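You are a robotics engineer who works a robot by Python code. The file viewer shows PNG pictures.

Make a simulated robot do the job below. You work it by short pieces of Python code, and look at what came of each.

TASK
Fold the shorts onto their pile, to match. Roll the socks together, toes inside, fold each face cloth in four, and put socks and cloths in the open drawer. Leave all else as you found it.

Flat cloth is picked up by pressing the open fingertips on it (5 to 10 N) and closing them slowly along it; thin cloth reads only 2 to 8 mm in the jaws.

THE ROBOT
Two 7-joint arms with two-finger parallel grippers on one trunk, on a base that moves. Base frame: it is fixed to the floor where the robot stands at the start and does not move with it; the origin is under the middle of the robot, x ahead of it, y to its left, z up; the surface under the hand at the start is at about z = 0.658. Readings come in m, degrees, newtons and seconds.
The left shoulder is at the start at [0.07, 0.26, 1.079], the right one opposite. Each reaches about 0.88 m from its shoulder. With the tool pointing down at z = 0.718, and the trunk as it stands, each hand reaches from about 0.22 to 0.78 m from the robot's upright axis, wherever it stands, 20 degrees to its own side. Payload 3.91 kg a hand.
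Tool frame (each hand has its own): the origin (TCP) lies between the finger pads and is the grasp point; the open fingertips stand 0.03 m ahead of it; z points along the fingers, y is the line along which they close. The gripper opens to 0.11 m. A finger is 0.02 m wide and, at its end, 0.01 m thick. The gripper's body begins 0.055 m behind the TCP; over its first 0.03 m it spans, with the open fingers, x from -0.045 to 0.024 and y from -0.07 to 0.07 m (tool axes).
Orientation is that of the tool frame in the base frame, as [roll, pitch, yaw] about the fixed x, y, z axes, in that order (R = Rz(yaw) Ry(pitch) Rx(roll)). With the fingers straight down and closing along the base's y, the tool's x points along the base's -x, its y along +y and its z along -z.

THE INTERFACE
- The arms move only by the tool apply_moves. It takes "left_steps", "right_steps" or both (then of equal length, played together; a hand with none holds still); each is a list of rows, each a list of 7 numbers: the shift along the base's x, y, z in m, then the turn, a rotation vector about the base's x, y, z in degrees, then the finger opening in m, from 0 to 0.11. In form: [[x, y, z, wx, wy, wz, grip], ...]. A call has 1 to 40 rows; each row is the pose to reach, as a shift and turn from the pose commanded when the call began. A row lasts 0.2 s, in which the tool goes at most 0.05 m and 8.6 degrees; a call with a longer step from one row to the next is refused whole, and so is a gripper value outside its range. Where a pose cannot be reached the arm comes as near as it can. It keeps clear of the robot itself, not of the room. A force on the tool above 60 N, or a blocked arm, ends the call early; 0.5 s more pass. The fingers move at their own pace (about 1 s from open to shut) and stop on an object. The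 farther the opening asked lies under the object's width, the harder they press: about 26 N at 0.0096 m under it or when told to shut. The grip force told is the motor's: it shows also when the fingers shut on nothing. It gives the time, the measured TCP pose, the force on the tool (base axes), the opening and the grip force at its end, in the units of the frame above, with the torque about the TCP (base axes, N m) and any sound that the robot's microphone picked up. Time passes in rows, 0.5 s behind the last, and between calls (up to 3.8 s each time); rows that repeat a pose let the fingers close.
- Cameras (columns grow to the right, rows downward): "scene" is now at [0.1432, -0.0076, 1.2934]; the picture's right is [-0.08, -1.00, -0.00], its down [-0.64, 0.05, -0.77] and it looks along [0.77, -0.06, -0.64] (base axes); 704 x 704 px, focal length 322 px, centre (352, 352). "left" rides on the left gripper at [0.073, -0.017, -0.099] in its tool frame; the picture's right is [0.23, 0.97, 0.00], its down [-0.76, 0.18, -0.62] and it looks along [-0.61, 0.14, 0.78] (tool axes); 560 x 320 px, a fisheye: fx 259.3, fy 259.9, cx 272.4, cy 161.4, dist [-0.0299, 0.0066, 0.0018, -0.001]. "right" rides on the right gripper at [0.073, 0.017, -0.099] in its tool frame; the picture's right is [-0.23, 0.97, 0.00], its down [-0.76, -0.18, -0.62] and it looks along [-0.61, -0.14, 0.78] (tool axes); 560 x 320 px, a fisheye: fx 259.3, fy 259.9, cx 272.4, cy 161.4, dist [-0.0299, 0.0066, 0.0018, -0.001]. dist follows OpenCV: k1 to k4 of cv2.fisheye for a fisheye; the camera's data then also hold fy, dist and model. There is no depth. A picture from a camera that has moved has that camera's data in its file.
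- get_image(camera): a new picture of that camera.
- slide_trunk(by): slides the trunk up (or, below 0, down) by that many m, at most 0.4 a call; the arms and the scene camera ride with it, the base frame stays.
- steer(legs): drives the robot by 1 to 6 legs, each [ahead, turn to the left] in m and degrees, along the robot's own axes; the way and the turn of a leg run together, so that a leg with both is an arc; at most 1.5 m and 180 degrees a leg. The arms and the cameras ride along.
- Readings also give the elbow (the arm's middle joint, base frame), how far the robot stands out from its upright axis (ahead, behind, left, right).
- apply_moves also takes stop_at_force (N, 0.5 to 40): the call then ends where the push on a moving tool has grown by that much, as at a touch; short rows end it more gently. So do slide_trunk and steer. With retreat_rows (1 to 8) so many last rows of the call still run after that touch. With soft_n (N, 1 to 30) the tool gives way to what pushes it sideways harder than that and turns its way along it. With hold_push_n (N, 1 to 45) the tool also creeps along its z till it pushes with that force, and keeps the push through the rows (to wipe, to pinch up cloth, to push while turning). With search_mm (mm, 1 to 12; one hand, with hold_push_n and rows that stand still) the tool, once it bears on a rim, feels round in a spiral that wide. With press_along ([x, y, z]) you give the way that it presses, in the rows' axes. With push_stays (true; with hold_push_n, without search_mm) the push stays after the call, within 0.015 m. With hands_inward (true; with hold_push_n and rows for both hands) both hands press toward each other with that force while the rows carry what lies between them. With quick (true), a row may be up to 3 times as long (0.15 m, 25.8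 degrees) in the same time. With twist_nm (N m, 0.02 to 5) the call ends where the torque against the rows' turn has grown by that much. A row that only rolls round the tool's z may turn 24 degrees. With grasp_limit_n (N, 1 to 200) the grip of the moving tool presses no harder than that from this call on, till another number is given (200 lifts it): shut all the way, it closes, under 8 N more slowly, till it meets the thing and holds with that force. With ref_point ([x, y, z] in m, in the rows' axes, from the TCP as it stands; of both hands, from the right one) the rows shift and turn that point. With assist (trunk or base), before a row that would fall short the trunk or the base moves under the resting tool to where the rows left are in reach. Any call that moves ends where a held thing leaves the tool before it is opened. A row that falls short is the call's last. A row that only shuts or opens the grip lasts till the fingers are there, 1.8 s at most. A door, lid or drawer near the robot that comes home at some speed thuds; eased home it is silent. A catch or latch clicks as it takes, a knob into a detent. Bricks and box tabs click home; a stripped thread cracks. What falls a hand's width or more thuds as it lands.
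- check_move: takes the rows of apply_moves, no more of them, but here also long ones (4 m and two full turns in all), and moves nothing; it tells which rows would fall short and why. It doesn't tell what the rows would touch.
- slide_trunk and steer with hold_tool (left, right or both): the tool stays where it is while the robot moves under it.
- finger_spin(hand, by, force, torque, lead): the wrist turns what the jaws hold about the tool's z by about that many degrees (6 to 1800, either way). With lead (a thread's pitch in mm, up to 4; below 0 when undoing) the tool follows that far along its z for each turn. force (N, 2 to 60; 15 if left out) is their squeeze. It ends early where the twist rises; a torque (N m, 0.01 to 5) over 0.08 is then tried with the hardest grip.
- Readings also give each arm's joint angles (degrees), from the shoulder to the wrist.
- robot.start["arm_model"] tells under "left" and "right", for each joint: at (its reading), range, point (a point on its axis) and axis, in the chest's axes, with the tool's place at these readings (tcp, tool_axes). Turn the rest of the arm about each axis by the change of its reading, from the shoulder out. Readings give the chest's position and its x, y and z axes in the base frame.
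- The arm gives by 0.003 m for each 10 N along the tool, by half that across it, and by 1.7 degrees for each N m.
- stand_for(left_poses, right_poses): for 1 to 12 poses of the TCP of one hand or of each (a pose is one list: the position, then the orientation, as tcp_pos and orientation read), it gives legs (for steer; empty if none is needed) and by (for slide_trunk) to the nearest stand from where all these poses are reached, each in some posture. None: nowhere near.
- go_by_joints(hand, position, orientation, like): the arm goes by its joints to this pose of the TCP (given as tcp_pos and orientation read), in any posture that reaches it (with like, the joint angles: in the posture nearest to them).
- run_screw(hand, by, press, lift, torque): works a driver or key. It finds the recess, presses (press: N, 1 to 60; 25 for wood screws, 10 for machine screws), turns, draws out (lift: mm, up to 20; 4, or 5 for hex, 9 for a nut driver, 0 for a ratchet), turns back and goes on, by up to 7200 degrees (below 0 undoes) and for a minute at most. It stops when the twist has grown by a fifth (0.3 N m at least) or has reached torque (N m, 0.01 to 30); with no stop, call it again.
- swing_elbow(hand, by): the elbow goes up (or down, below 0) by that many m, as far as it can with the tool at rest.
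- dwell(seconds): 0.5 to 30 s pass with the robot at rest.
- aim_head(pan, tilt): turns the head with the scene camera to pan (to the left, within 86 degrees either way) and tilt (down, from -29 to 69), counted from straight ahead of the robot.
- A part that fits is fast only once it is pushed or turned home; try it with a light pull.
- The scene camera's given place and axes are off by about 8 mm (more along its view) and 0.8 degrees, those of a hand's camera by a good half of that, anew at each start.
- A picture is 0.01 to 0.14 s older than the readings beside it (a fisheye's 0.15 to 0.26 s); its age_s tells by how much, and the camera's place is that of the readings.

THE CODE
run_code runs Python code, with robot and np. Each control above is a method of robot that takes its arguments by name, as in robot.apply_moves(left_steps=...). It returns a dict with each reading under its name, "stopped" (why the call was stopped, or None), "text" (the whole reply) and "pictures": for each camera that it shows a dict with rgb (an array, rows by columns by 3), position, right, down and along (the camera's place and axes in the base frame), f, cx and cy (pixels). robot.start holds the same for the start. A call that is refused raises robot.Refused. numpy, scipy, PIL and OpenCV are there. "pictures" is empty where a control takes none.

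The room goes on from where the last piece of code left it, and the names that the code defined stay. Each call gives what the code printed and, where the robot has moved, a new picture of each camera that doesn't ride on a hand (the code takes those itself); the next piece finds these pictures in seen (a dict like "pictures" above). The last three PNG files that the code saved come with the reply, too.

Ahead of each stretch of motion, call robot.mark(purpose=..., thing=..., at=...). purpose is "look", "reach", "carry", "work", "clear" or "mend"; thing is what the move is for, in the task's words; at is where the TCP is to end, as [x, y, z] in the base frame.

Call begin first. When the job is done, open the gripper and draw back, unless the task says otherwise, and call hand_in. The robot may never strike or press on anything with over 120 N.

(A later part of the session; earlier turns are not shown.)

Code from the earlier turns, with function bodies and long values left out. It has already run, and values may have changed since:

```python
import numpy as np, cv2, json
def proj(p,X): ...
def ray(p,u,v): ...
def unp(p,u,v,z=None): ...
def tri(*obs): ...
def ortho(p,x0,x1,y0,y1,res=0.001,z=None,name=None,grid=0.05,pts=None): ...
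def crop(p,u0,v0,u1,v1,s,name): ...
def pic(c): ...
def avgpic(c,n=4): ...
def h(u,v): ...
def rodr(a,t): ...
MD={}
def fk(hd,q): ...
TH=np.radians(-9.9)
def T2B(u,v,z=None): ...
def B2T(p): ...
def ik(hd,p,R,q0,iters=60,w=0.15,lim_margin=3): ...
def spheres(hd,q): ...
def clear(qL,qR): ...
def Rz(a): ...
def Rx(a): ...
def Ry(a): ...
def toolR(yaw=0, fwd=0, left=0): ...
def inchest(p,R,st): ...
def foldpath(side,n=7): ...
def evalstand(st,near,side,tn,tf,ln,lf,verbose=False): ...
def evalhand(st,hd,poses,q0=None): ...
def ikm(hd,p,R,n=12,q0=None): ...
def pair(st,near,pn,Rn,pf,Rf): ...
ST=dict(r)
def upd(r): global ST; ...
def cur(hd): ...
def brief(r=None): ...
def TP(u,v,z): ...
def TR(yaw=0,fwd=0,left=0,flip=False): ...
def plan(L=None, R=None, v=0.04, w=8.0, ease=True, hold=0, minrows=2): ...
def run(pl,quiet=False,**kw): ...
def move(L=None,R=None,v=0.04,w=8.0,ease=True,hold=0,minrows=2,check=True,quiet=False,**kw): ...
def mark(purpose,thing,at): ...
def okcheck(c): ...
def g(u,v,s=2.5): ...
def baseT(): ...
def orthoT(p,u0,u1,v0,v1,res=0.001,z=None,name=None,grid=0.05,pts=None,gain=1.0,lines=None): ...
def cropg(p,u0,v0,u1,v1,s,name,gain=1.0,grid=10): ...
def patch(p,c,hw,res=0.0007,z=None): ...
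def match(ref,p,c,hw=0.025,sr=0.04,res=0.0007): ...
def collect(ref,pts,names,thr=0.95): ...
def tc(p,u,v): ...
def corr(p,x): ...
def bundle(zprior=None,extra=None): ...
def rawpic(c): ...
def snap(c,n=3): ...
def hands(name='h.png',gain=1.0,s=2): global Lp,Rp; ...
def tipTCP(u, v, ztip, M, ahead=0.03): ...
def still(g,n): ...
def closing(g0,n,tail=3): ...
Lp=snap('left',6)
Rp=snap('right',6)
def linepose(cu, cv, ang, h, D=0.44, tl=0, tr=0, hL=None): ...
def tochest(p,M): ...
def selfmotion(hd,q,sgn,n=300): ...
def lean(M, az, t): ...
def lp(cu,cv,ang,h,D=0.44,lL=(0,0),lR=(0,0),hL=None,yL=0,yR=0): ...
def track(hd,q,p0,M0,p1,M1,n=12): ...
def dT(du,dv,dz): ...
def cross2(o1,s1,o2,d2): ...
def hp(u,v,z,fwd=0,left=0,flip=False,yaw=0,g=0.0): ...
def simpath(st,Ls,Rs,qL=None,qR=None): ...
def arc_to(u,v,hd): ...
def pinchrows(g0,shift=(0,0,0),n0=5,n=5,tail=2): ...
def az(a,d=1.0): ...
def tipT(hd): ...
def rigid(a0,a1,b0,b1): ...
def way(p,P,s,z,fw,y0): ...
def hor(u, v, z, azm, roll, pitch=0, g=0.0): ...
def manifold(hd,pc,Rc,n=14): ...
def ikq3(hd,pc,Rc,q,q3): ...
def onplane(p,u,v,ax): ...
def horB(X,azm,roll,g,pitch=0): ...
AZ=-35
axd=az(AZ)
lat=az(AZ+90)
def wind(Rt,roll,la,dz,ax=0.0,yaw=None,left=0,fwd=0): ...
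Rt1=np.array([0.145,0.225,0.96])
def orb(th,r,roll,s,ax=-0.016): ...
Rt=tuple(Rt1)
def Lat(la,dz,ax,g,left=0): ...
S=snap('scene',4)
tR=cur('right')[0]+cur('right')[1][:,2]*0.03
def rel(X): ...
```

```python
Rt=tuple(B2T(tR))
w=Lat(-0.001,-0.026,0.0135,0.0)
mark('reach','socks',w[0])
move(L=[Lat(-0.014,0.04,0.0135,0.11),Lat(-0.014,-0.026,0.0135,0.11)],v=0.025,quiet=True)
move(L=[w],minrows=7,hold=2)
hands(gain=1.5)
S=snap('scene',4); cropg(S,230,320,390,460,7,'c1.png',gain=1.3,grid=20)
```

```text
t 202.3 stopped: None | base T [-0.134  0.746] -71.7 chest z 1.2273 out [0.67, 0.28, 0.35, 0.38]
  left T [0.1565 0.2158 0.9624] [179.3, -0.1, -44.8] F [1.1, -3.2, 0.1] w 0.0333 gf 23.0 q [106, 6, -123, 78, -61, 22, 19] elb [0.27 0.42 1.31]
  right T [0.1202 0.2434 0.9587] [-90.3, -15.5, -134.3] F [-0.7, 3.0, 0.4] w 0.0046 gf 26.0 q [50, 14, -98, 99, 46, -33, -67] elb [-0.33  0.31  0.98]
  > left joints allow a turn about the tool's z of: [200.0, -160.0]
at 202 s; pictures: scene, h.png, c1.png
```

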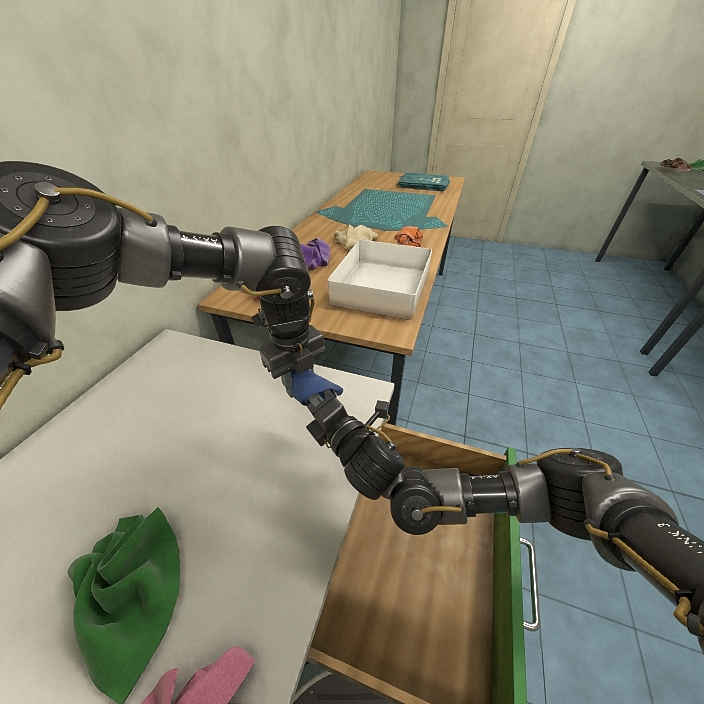

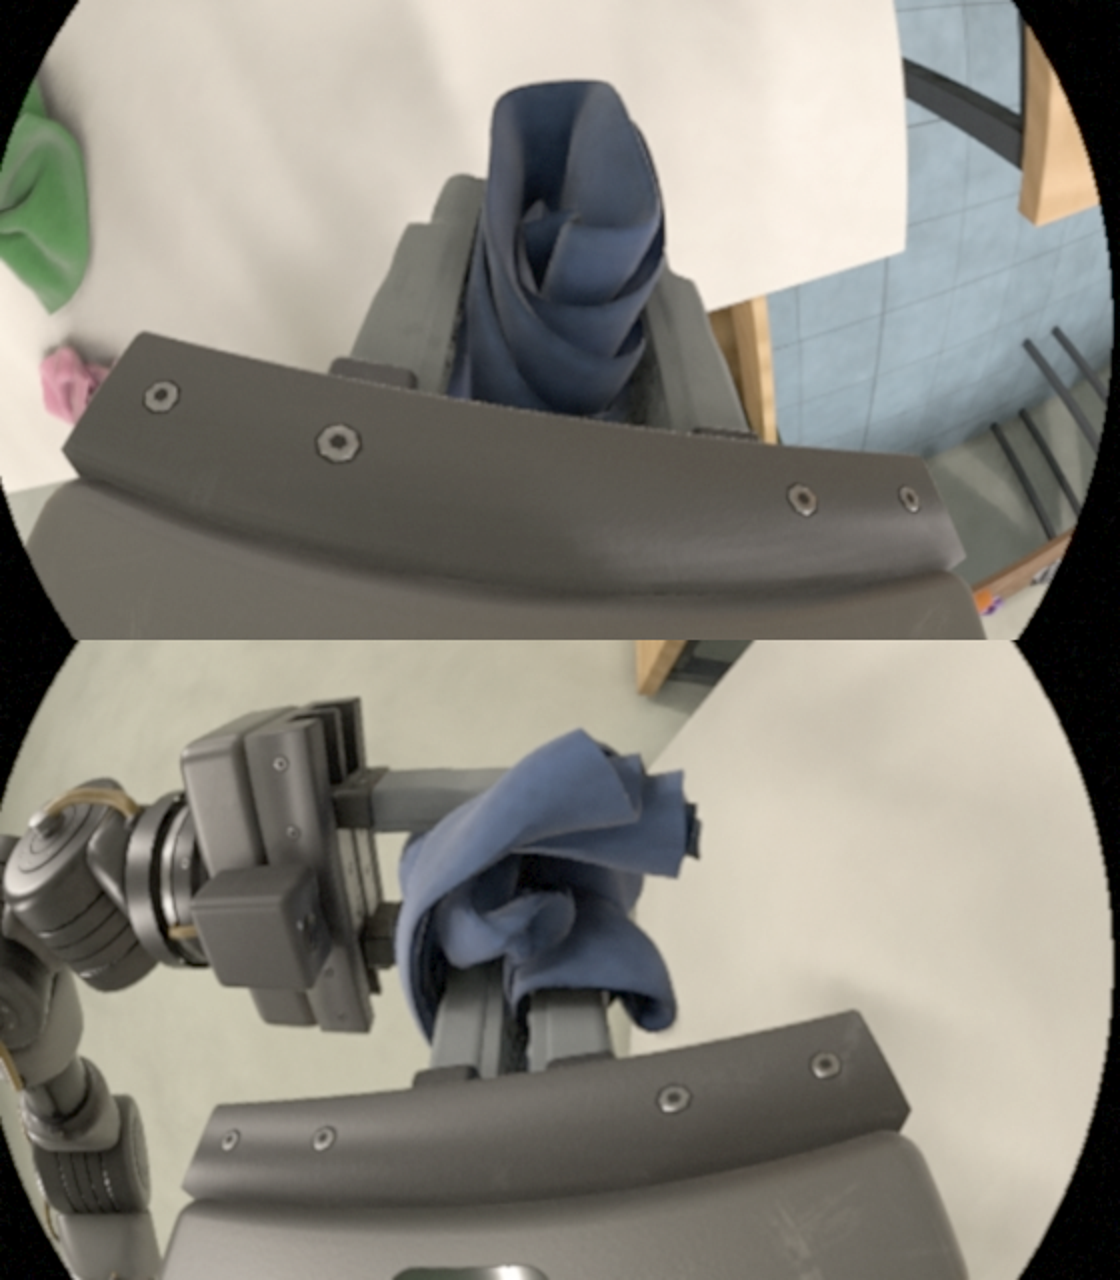

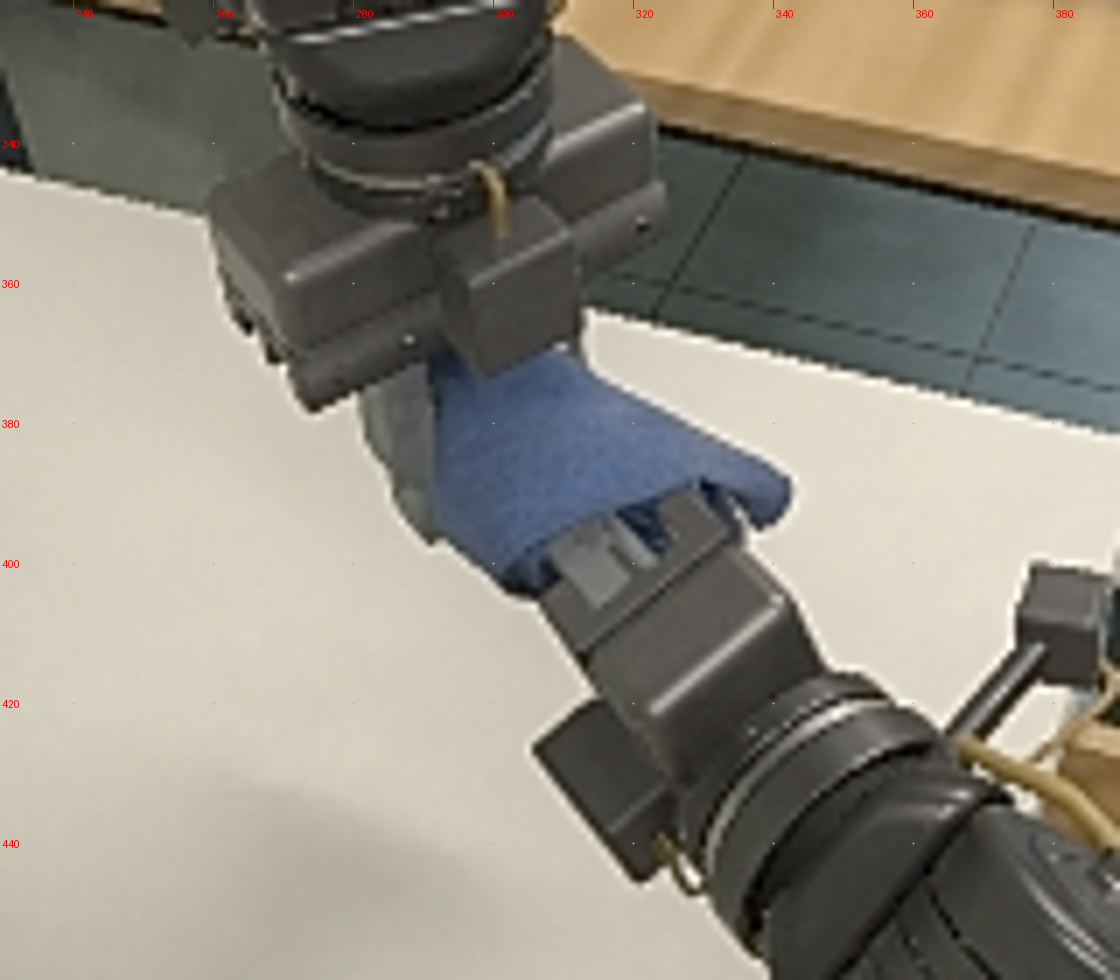

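```python
import inspect
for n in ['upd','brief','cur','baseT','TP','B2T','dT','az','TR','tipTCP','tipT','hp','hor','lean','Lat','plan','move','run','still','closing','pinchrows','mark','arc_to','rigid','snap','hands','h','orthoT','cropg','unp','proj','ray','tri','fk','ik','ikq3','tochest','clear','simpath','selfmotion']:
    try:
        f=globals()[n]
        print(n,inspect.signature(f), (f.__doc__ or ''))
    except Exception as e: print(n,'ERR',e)
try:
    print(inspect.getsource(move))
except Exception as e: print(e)
brief()
hands()
S=snap('scene')
from PIL import Image
Image.fromarray(S['rgb']).resize((1056,1056)).save('s.png')
print(AZ,axd,lat,Rt)
```

```text
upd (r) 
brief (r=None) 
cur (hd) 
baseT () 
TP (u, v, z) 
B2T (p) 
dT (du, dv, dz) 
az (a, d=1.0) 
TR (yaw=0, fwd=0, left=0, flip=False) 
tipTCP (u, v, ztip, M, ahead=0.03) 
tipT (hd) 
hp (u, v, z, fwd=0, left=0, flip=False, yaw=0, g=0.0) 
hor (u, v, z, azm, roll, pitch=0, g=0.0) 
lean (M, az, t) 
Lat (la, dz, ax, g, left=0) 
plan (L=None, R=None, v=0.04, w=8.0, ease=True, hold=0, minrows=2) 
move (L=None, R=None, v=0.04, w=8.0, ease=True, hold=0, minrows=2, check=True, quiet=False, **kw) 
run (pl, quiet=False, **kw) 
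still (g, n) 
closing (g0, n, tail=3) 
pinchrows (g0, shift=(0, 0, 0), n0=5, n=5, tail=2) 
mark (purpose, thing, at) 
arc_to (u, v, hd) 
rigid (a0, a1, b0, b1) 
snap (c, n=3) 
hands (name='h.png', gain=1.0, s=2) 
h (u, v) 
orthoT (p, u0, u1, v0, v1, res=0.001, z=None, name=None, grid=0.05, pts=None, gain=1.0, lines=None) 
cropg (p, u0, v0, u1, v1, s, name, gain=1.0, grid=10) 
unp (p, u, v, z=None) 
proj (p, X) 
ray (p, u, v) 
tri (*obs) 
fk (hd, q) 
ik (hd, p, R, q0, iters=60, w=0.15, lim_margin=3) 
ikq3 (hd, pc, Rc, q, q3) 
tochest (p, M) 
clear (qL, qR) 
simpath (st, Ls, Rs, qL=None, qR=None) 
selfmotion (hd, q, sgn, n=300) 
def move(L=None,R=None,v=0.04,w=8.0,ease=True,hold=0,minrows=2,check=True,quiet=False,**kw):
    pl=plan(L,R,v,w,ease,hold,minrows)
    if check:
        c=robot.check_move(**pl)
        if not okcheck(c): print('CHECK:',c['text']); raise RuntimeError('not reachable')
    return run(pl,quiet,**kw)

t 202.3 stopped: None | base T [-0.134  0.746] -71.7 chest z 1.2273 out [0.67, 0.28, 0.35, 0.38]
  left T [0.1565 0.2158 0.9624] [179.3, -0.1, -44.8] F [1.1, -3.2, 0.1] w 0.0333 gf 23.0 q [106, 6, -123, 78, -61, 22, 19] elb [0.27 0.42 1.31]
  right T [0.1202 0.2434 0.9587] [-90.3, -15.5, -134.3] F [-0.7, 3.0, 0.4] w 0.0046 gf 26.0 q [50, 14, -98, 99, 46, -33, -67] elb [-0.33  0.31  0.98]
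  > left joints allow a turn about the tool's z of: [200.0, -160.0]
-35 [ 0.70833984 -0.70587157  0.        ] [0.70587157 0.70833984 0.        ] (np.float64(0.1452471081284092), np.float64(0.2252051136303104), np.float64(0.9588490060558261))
at 202 s; pictures: h.png, s.png
```

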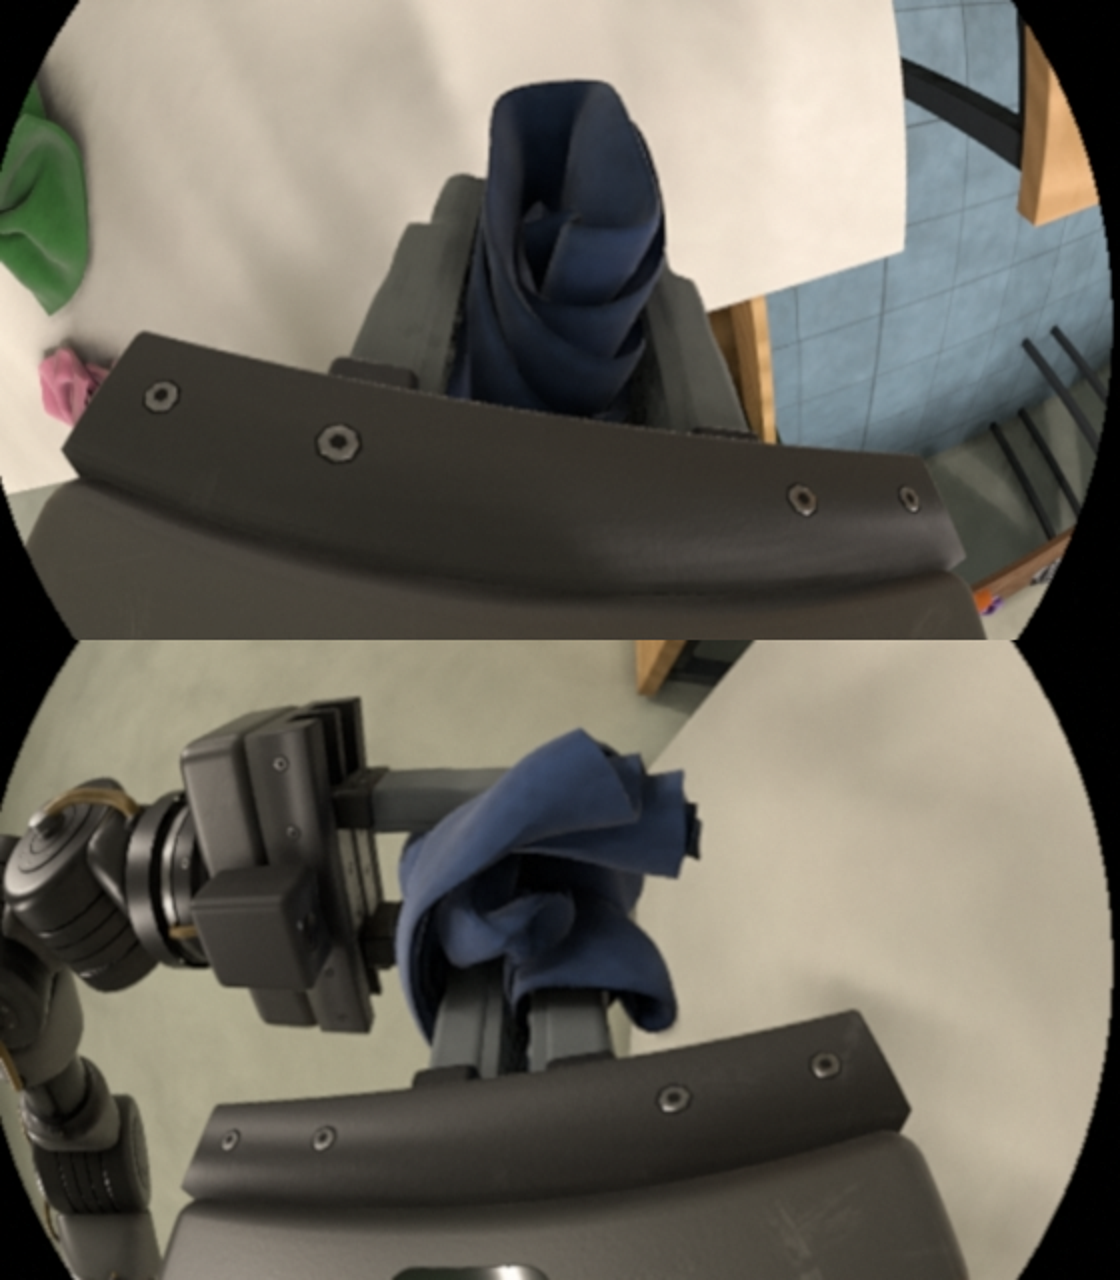

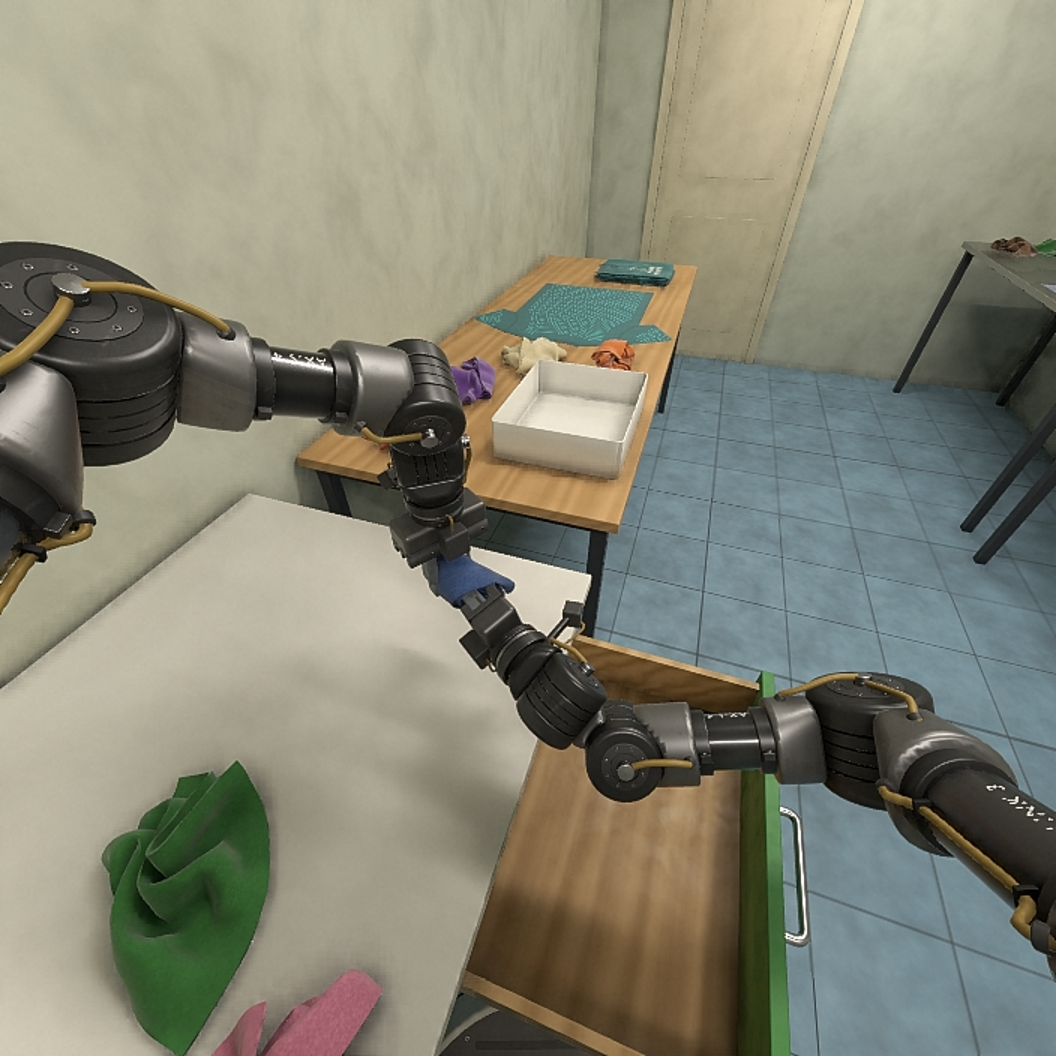

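```python
p,M=cur('right')
mark('clear','socks',p-axd*0.03)
rows=still(0.011,3)+[list(-axd*s)+[0,0,0,0.011] for s in np.linspace(0.004,0.03,7)]
print(robot.check_move(right_steps=rows)['text'][:200])
r=run(dict(right_steps=rows,left_steps=still(0.0,len(rows))),stop_at_force=12)
hands(gain=1.3)
```

```text
every row is in reach
t 205.4 stopped: None | base T [-0.134  0.746] -71.7 chest z 1.2273 out [0.67, 0.28, 0.35, 0.4]
  left T [0.1531 0.2172 0.9624] [179.9, 0.1, -45.2] F [-4.8, 2.0, 0.2] w 0.014 gf 24.9 q [106, 6, -123, 77, -62, 22, 19] elb [0.26 0.42 1.31]
  right T [0.0968 0.2587 0.9595] [-90.3, -15.7, -134.5] F [5.2, -1.9, 0.2] w 0.0109 gf 0.1 q [48, 16, -99, 105, 50, -34, -72] elb [-0.34  0.32  0.98]
  > left joints allow a turn about the tool's z of: [200.0, -160.0]
  > right joints allow a turn about the tool's z of: [270.0, -110.0]
at 206 s; pictures: scene, h.png
```

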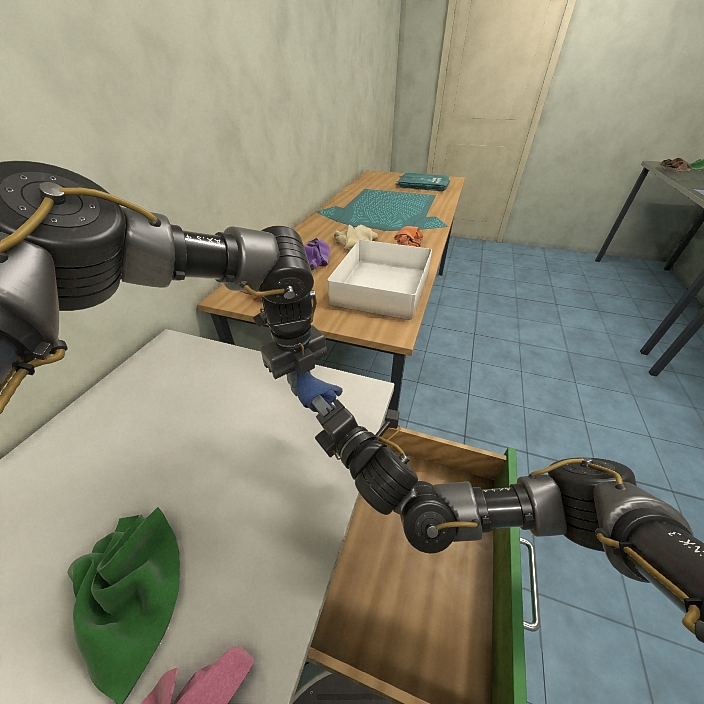

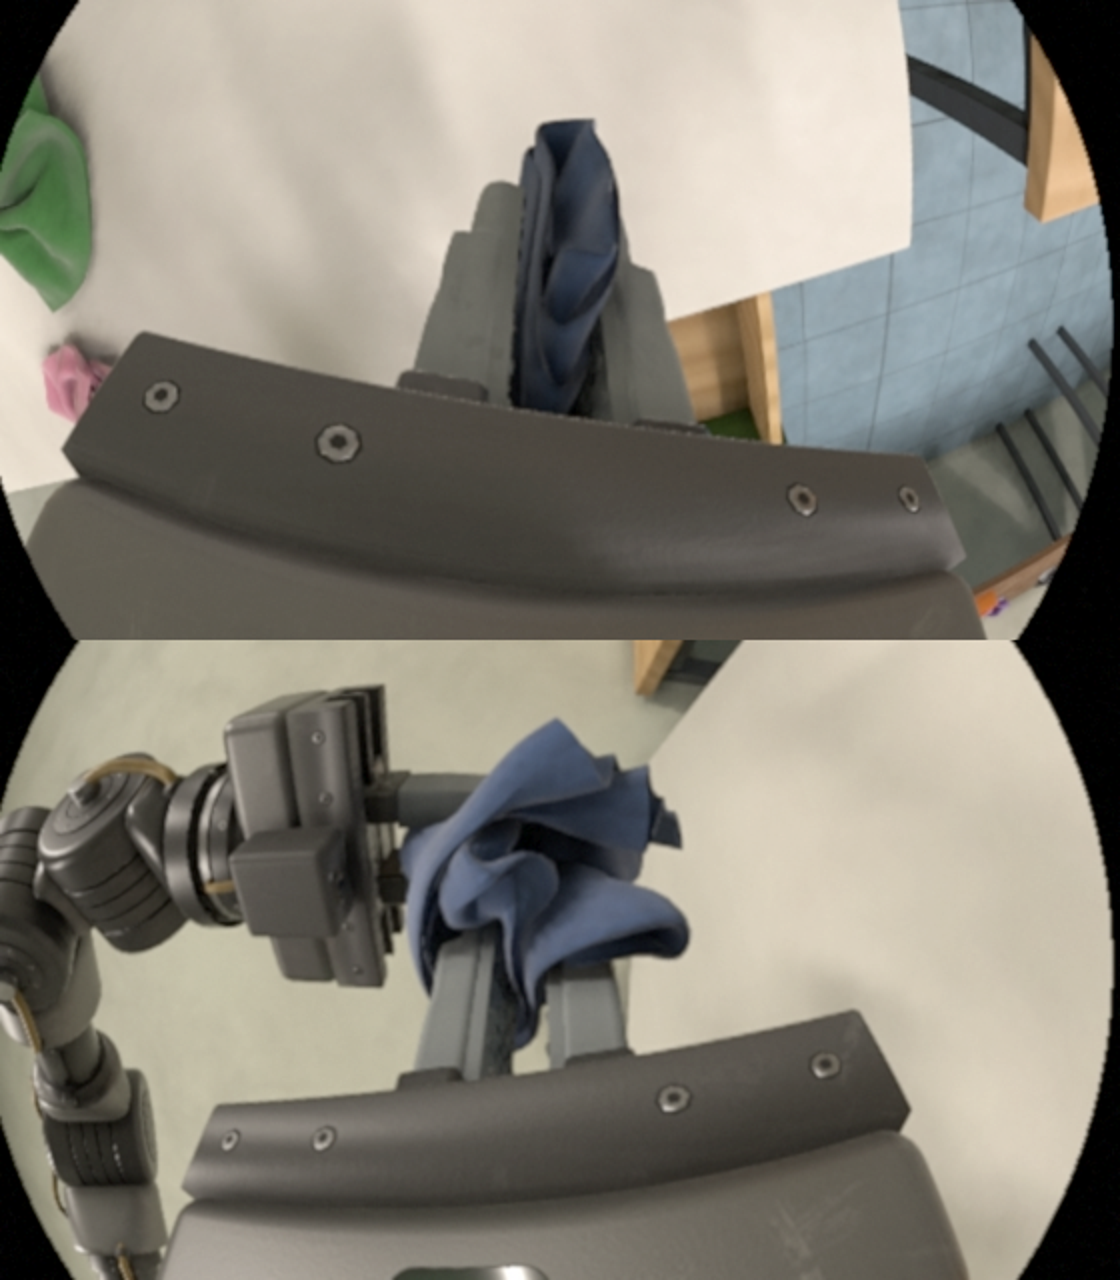

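```python
cropg(Rp,170,20,370,240,5,'c.png',gain=1.8,grid=0)
S=snap('scene'); cropg(S,270,330,390,450,8,'s.png',gain=1.5,grid=0)
```

```text
at 206 s; pictures: c.png, s.png
```

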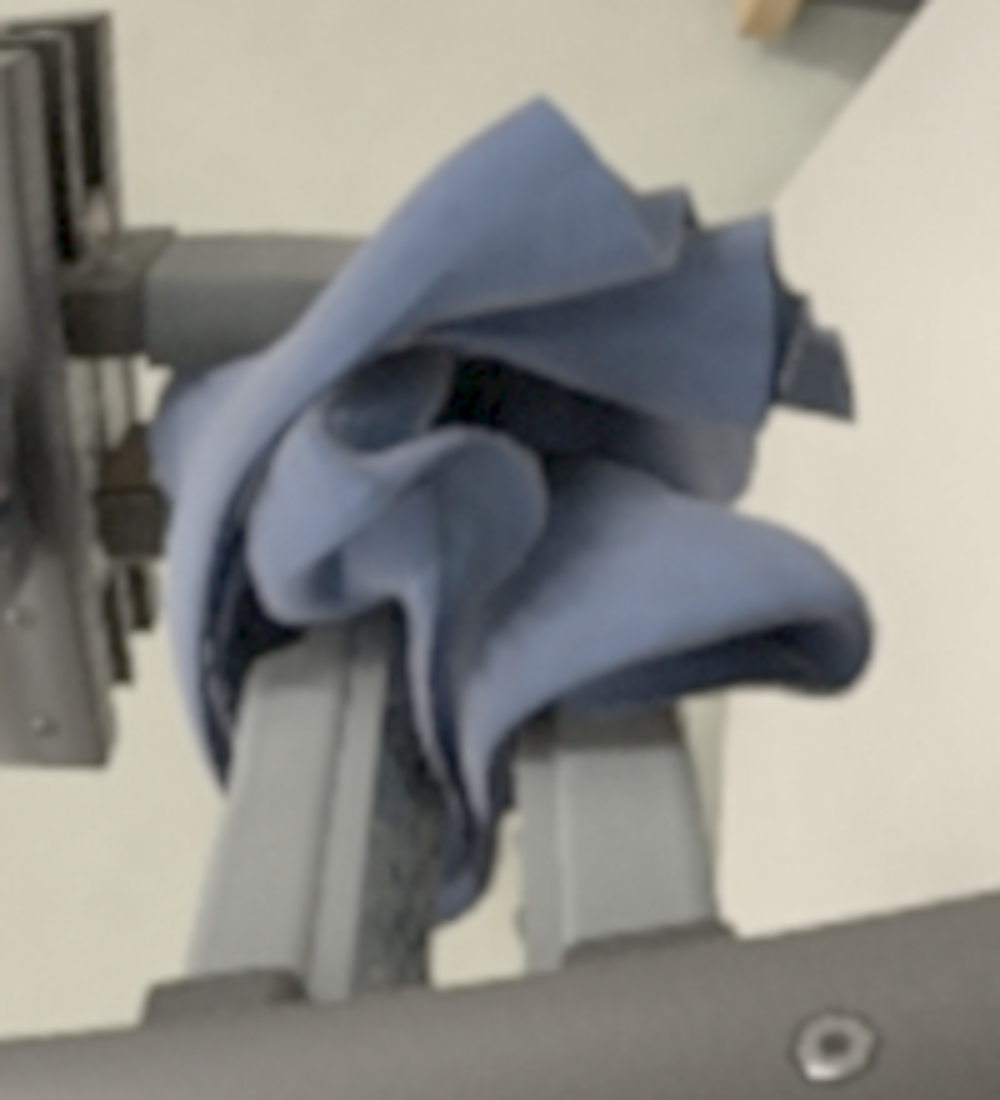

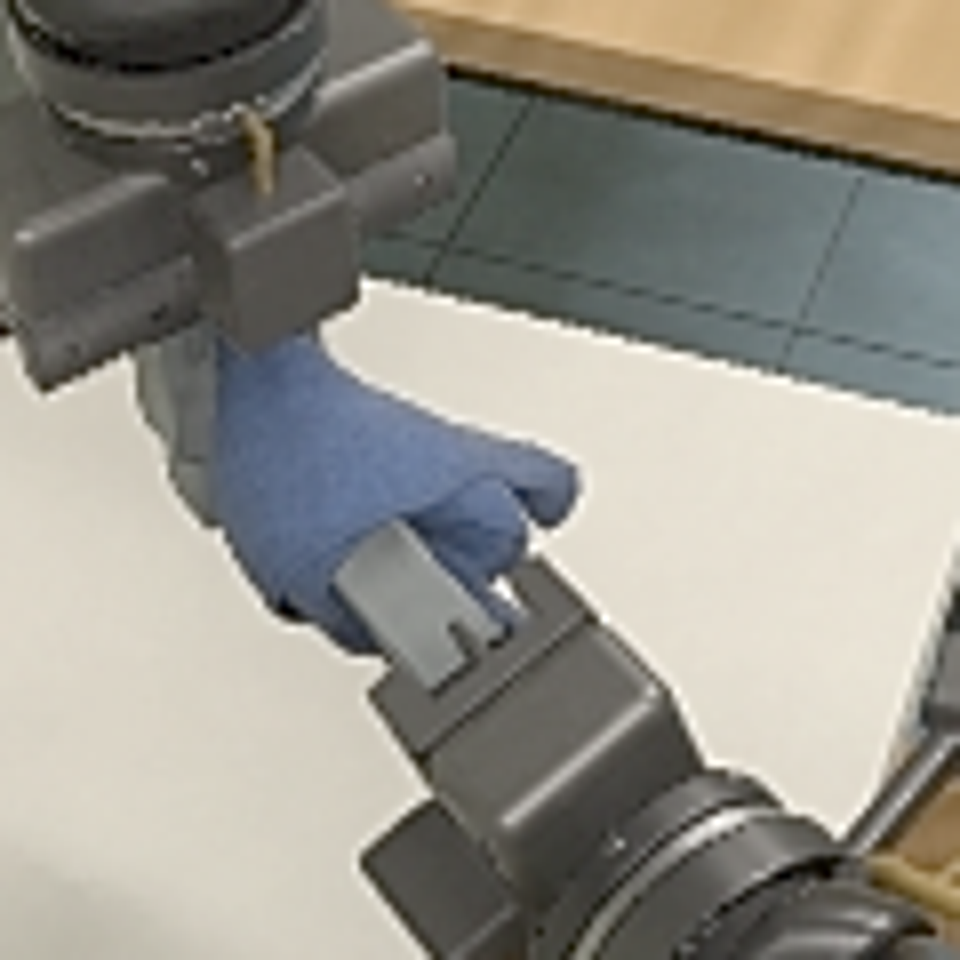

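```python
p,M=cur('right')
mark('clear','socks',p-axd*0.025)
rows=[list(-axd*s)+[0,0,0,0.0145] for s in np.linspace(0.003,0.025,6)]
r=run(dict(right_steps=rows,left_steps=still(0.0,len(rows))),stop_at_force=6)
hands(gain=1.3)
cropg(Rp,170,20,370,240,5,'c.png',gain=1.8,grid=0)
```

```text
t 208.2 stopped: None | base T [-0.134  0.746] -71.7 chest z 1.2273 out [0.67, 0.28, 0.35, 0.41]
  left T [0.1557 0.2168 0.9631] [-180.0, -0.1, -45.2] F [-0.1, -0.2, 0.2] w 0.0136 gf 24.2 q [106, 6, -124, 77, -62, 22, 19] elb [0.26 0.42 1.32]
  right T [0.0752 0.2744 0.959 ] [-90.2, -15.7, -134.5] F [0.4, -0.2, 0.3] w 0.015 gf 0.1 q [46, 19, -99, 110, 53, -34, -77] elb [-0.36  0.32  0.97]
  > left joints allow a turn about the tool's z of: [200.0, -160.0]
  > right joints allow a turn about the tool's z of: [280.0, -100.0]
at 208 s; pictures: scene, h.png, c.png
```

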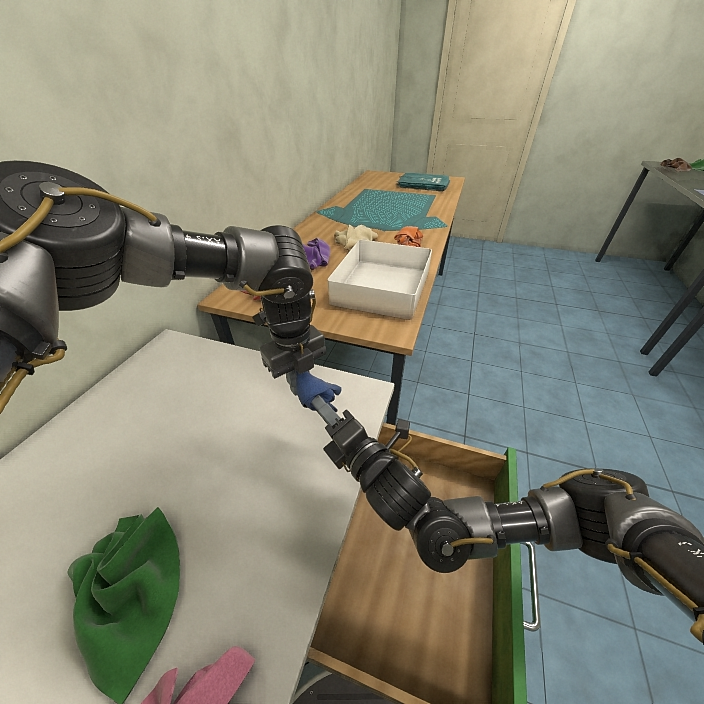

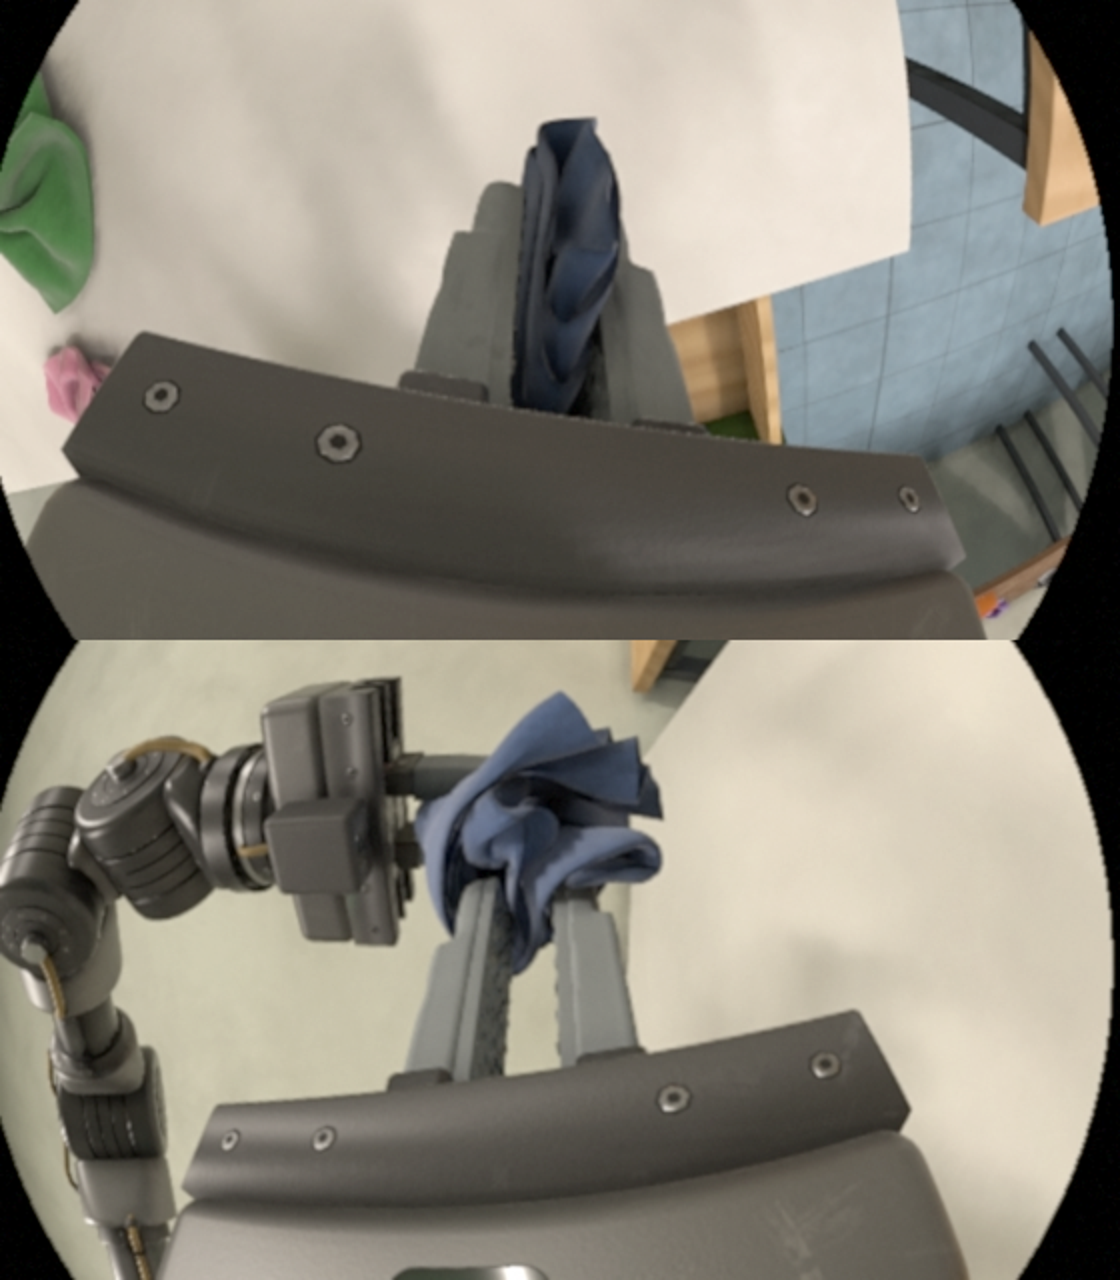

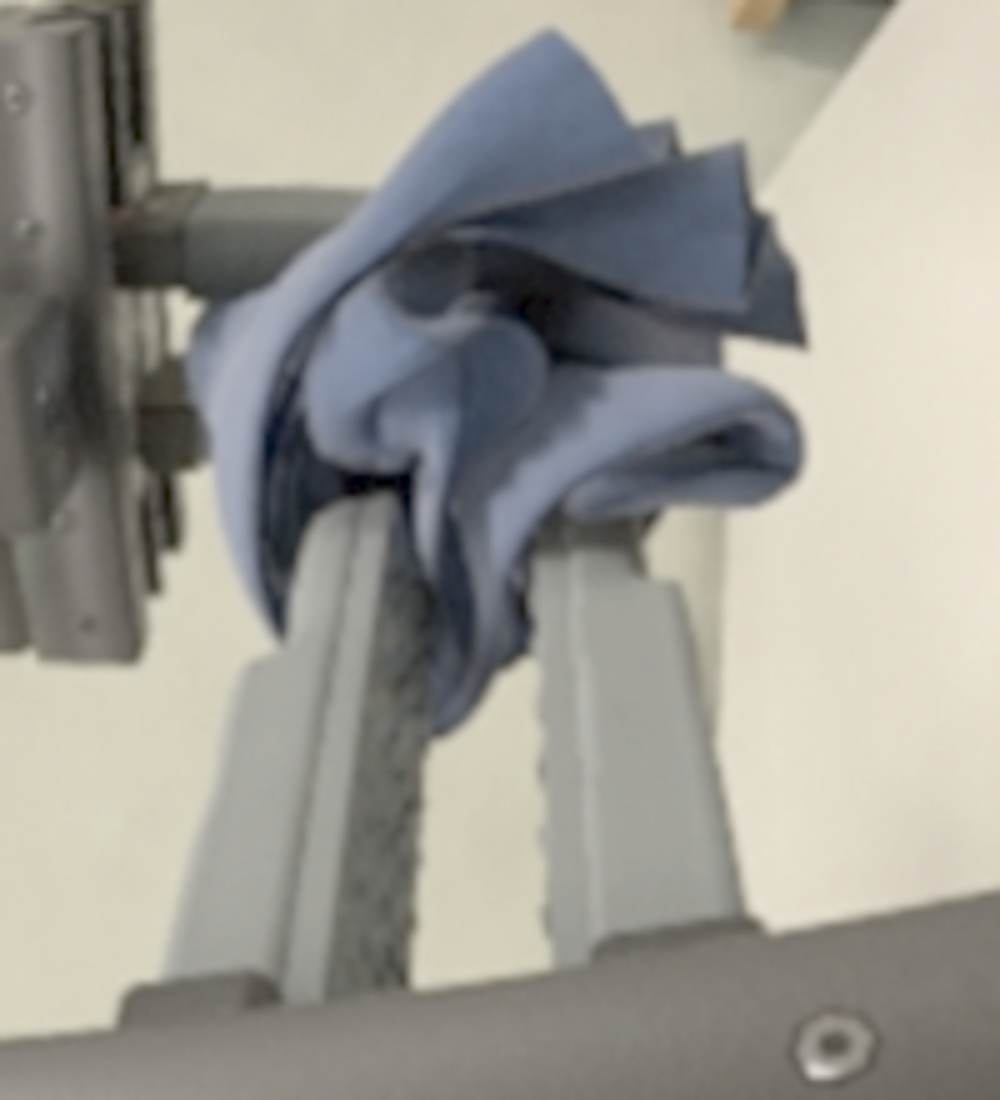

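```python
print(MD['right']['rng'].T, MD['left']['rng'].T)
qR=np.array(ST['right_joint angles'],float); qL=np.array(ST['left_joint angles'],float)
u0,v0,h0=baseT(); cz=ST['chest position'][2]
def fkB(hd,q):
    t,R,pts,axs=fk(hd,q); c=np.array(ST['chest position']); A=np.array(ST['chest axes'])
    return A.T@t+c, A.T@R, (A.T@pts.T).T+c
p,M=cur('right')
w1=(p-axd*0.05,M,0.02)
q1,e,ea=ik('right',*tochest(w1[0],w1[1]),qR); print(q1.round(),e)
tgt=hp(-0.40,0.33,0.98,flip=True,yaw=h0)
for q3 in (-95,-110,-125):
    q2,e=ikq3('right',*tochest(tgt[0],tgt[1]),np.array([100,10,-125,90,-65,20,0.]),q3); print(q3,q2.round(),round(e,4),B2T(fkB('right',q2)[2][3]).round(2))
q2,e=ikq3('right',*tochest(tgt[0],tgt[1]),np.array([100,10,-125,90,-65,20,0.]),-115)
for s in np.linspace(0,1,9):
    q=q1+(q2-q1)*s; t,R,pts=fkB('right',q); print(round(s,2),B2T(t+R[:,2]*0.03).round(3),(Rz(-np.degrees(TH))@R[:,2]).round(2),B2T(pts[3]).round(2),np.round(clear(qL,q),3))
print('left')
Ls=[hp(0.15,0.22,0.935,flip=True,yaw=-35),hp(0.03,0.24,0.93,flip=True,yaw=-80),hp(-0.10,0.27,0.90,flip=True,yaw=-130),hp(-0.14,0.28,0.82,left=15,flip=True,yaw=-170),hp(-0.14,0.27,0.68,left=40,flip=True,yaw=-180)]
print([ (Rz(-np.degrees(TH))@w[1][:,2]).round(2) for w in Ls])
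simpath((u0,v0,h0,cz),Ls,[tgt]*5,qL,q2)
```

```text
[[ -66.  -23. -147.    2.  -84. -115. -172.]
 [ 170.  147.  147.  144.   84.  115.  172.]] [[ -66.  -23. -147.    2.  -84. -115. -172.]
 [ 170.  147.  147.  144.   84.  115.  172.]]
[  42.   23. -101.  118.   59.  -32.  -86.] 2.6394567340004063e-05
-95 [107.  70. -96. 149. -90.  11. -11.] 0.0002 [-0.64  0.35  1.27]
-110 [ 118.   69. -111.  148.  -84.    9.  -12.] 0.0002 [-0.63  0.35  1.29]
-125 [ 129.   66. -126.  148.  -78.    8.  -13.] 0.0 [-0.63  0.36  1.32]
0.0 [0.059 0.286 0.959] [ 0.82 -0.57 -0.  ] [-0.39  0.34  0.96] [0.099 0.085]
0.12 [0.073 0.312 0.996] [ 0.94 -0.33  0.02] [-0.42  0.3   1.01] [0.094 0.125]
0.25 [0.063 0.342 1.006] [ 0.99 -0.09 -0.07] [-0.44  0.27  1.06] [0.111 0.158]
0.38 [0.028 0.364 0.995] [ 0.96  0.09 -0.25] [-0.47  0.26  1.12] [0.147 0.172]
0.5 [-0.03   0.372  0.976] [ 0.86  0.18 -0.47] [-0.5   0.25  1.18] [0.196 0.175]
0.62 [-0.108  0.365  0.958] [ 0.7   0.2  -0.69] [-0.54  0.27  1.22] [0.237 0.17 ]
0.75 [-0.2    0.35   0.951] [ 0.48  0.15 -0.86] [-0.57  0.29  1.26] [0.293 0.162]
0.88 [-0.3    0.336  0.959] [ 0.24  0.07 -0.97] [-0.6   0.32  1.29] [0.364 0.169]
1.0 [-0.4   0.33  0.98] [-0. -0. -1.] [-0.63  0.35  1.3 ] [0.426 0.19 ]
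left
[array([ 0.,  0., -1.]), array([ 0.,  0., -1.]), array([ 0.,  0., -1.]), array([ 0.04, -0.25, -0.97]), array([ 0.  , -0.64, -0.77])]
 l [106, 6, -123, 79, -62, 21, 20] e0.000/0 d0.547 elb[0.26 0.42 1.32] r [143, 58, -144, 141, -62, 11, -20] e0.049/6 d0.301 elb[-0.61  0.36  1.38] [0.393 0.191]
 l [109, -7, -124, 84, -56, 22, -7] e0.000/0 d0.537 elb[0.18 0.4  1.33] r [143, 58, -144, 141, -62, 11, -20] e0.049/6 d0.301 elb[-0.61  0.36  1.38] [0.267 0.169]
 l [100, -20, -113, 75, -67, 15, -52] e0.000/0 d0.555 elb[0.09 0.39 1.27] r [143, 58, -144, 141, -62, 11, -20] e0.049/6 d0.301 elb[-0.61  0.36  1.38] [0.147 0.156]
 l [75, -20, -97, 76, -81, -27, -94] e0.003/2 d0.541 elb[0.09 0.4  1.14] r [143, 58, -144, 141, -62, 11, -20] e0.049/6 d0.301 elb[-0.61  0.36  1.38] [0.111 0.148]
 l [61, -20, -125, 71, -43, -56, -114] e0.000/0 d0.584 elb[0.08 0.43 1.04] r [143, 58, -144, 141, -62, 11, -20] e0.049/6 d0.301 elb[-0.61  0.36  1.38] [0.213 0.117]
at 208 s; pictures: none, as the robot has not moved
```

```python
p,M=cur('right')
mark('clear','socks',p-axd*0.055)
move(R=[(p-axd*0.055,M,0.0145)],v=0.015)
hands(gain=1.3)
cropg(Rp,190,0,350,160,6,'c.png',gain=1.8,grid=10)
S=snap('scene'); cropg(S,260,330,380,450,8,'s.png',gain=1.5,grid=10)
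```

```text
t 209.9 stopped: None | base T [-0.134  0.746] -71.7 chest z 1.2276 out [0.67, 0.28, 0.35, 0.45]
  left T [0.1557 0.2166 0.9629] [-180.0, -0.1, -45.2] F [0.0, -0.3, -0.1] w 0.0136 gf 24.3 q [106, 6, -124, 77, -62, 22, 19] elb [0.26 0.42 1.32]
  right T [0.03   0.3047 0.9595] [-90.2, -15.8, -134.5] F [0.2, 0.0, 0.4] w 0.015 gf 0.1 q [42, 23, -102, 119, 60, -32, -86] elb [-0.4   0.34  0.96]
  > right joints allow a turn about the tool's z of: [260.0, -90.0]
at 211 s; pictures: scene, h.png, c.png, s.png
```

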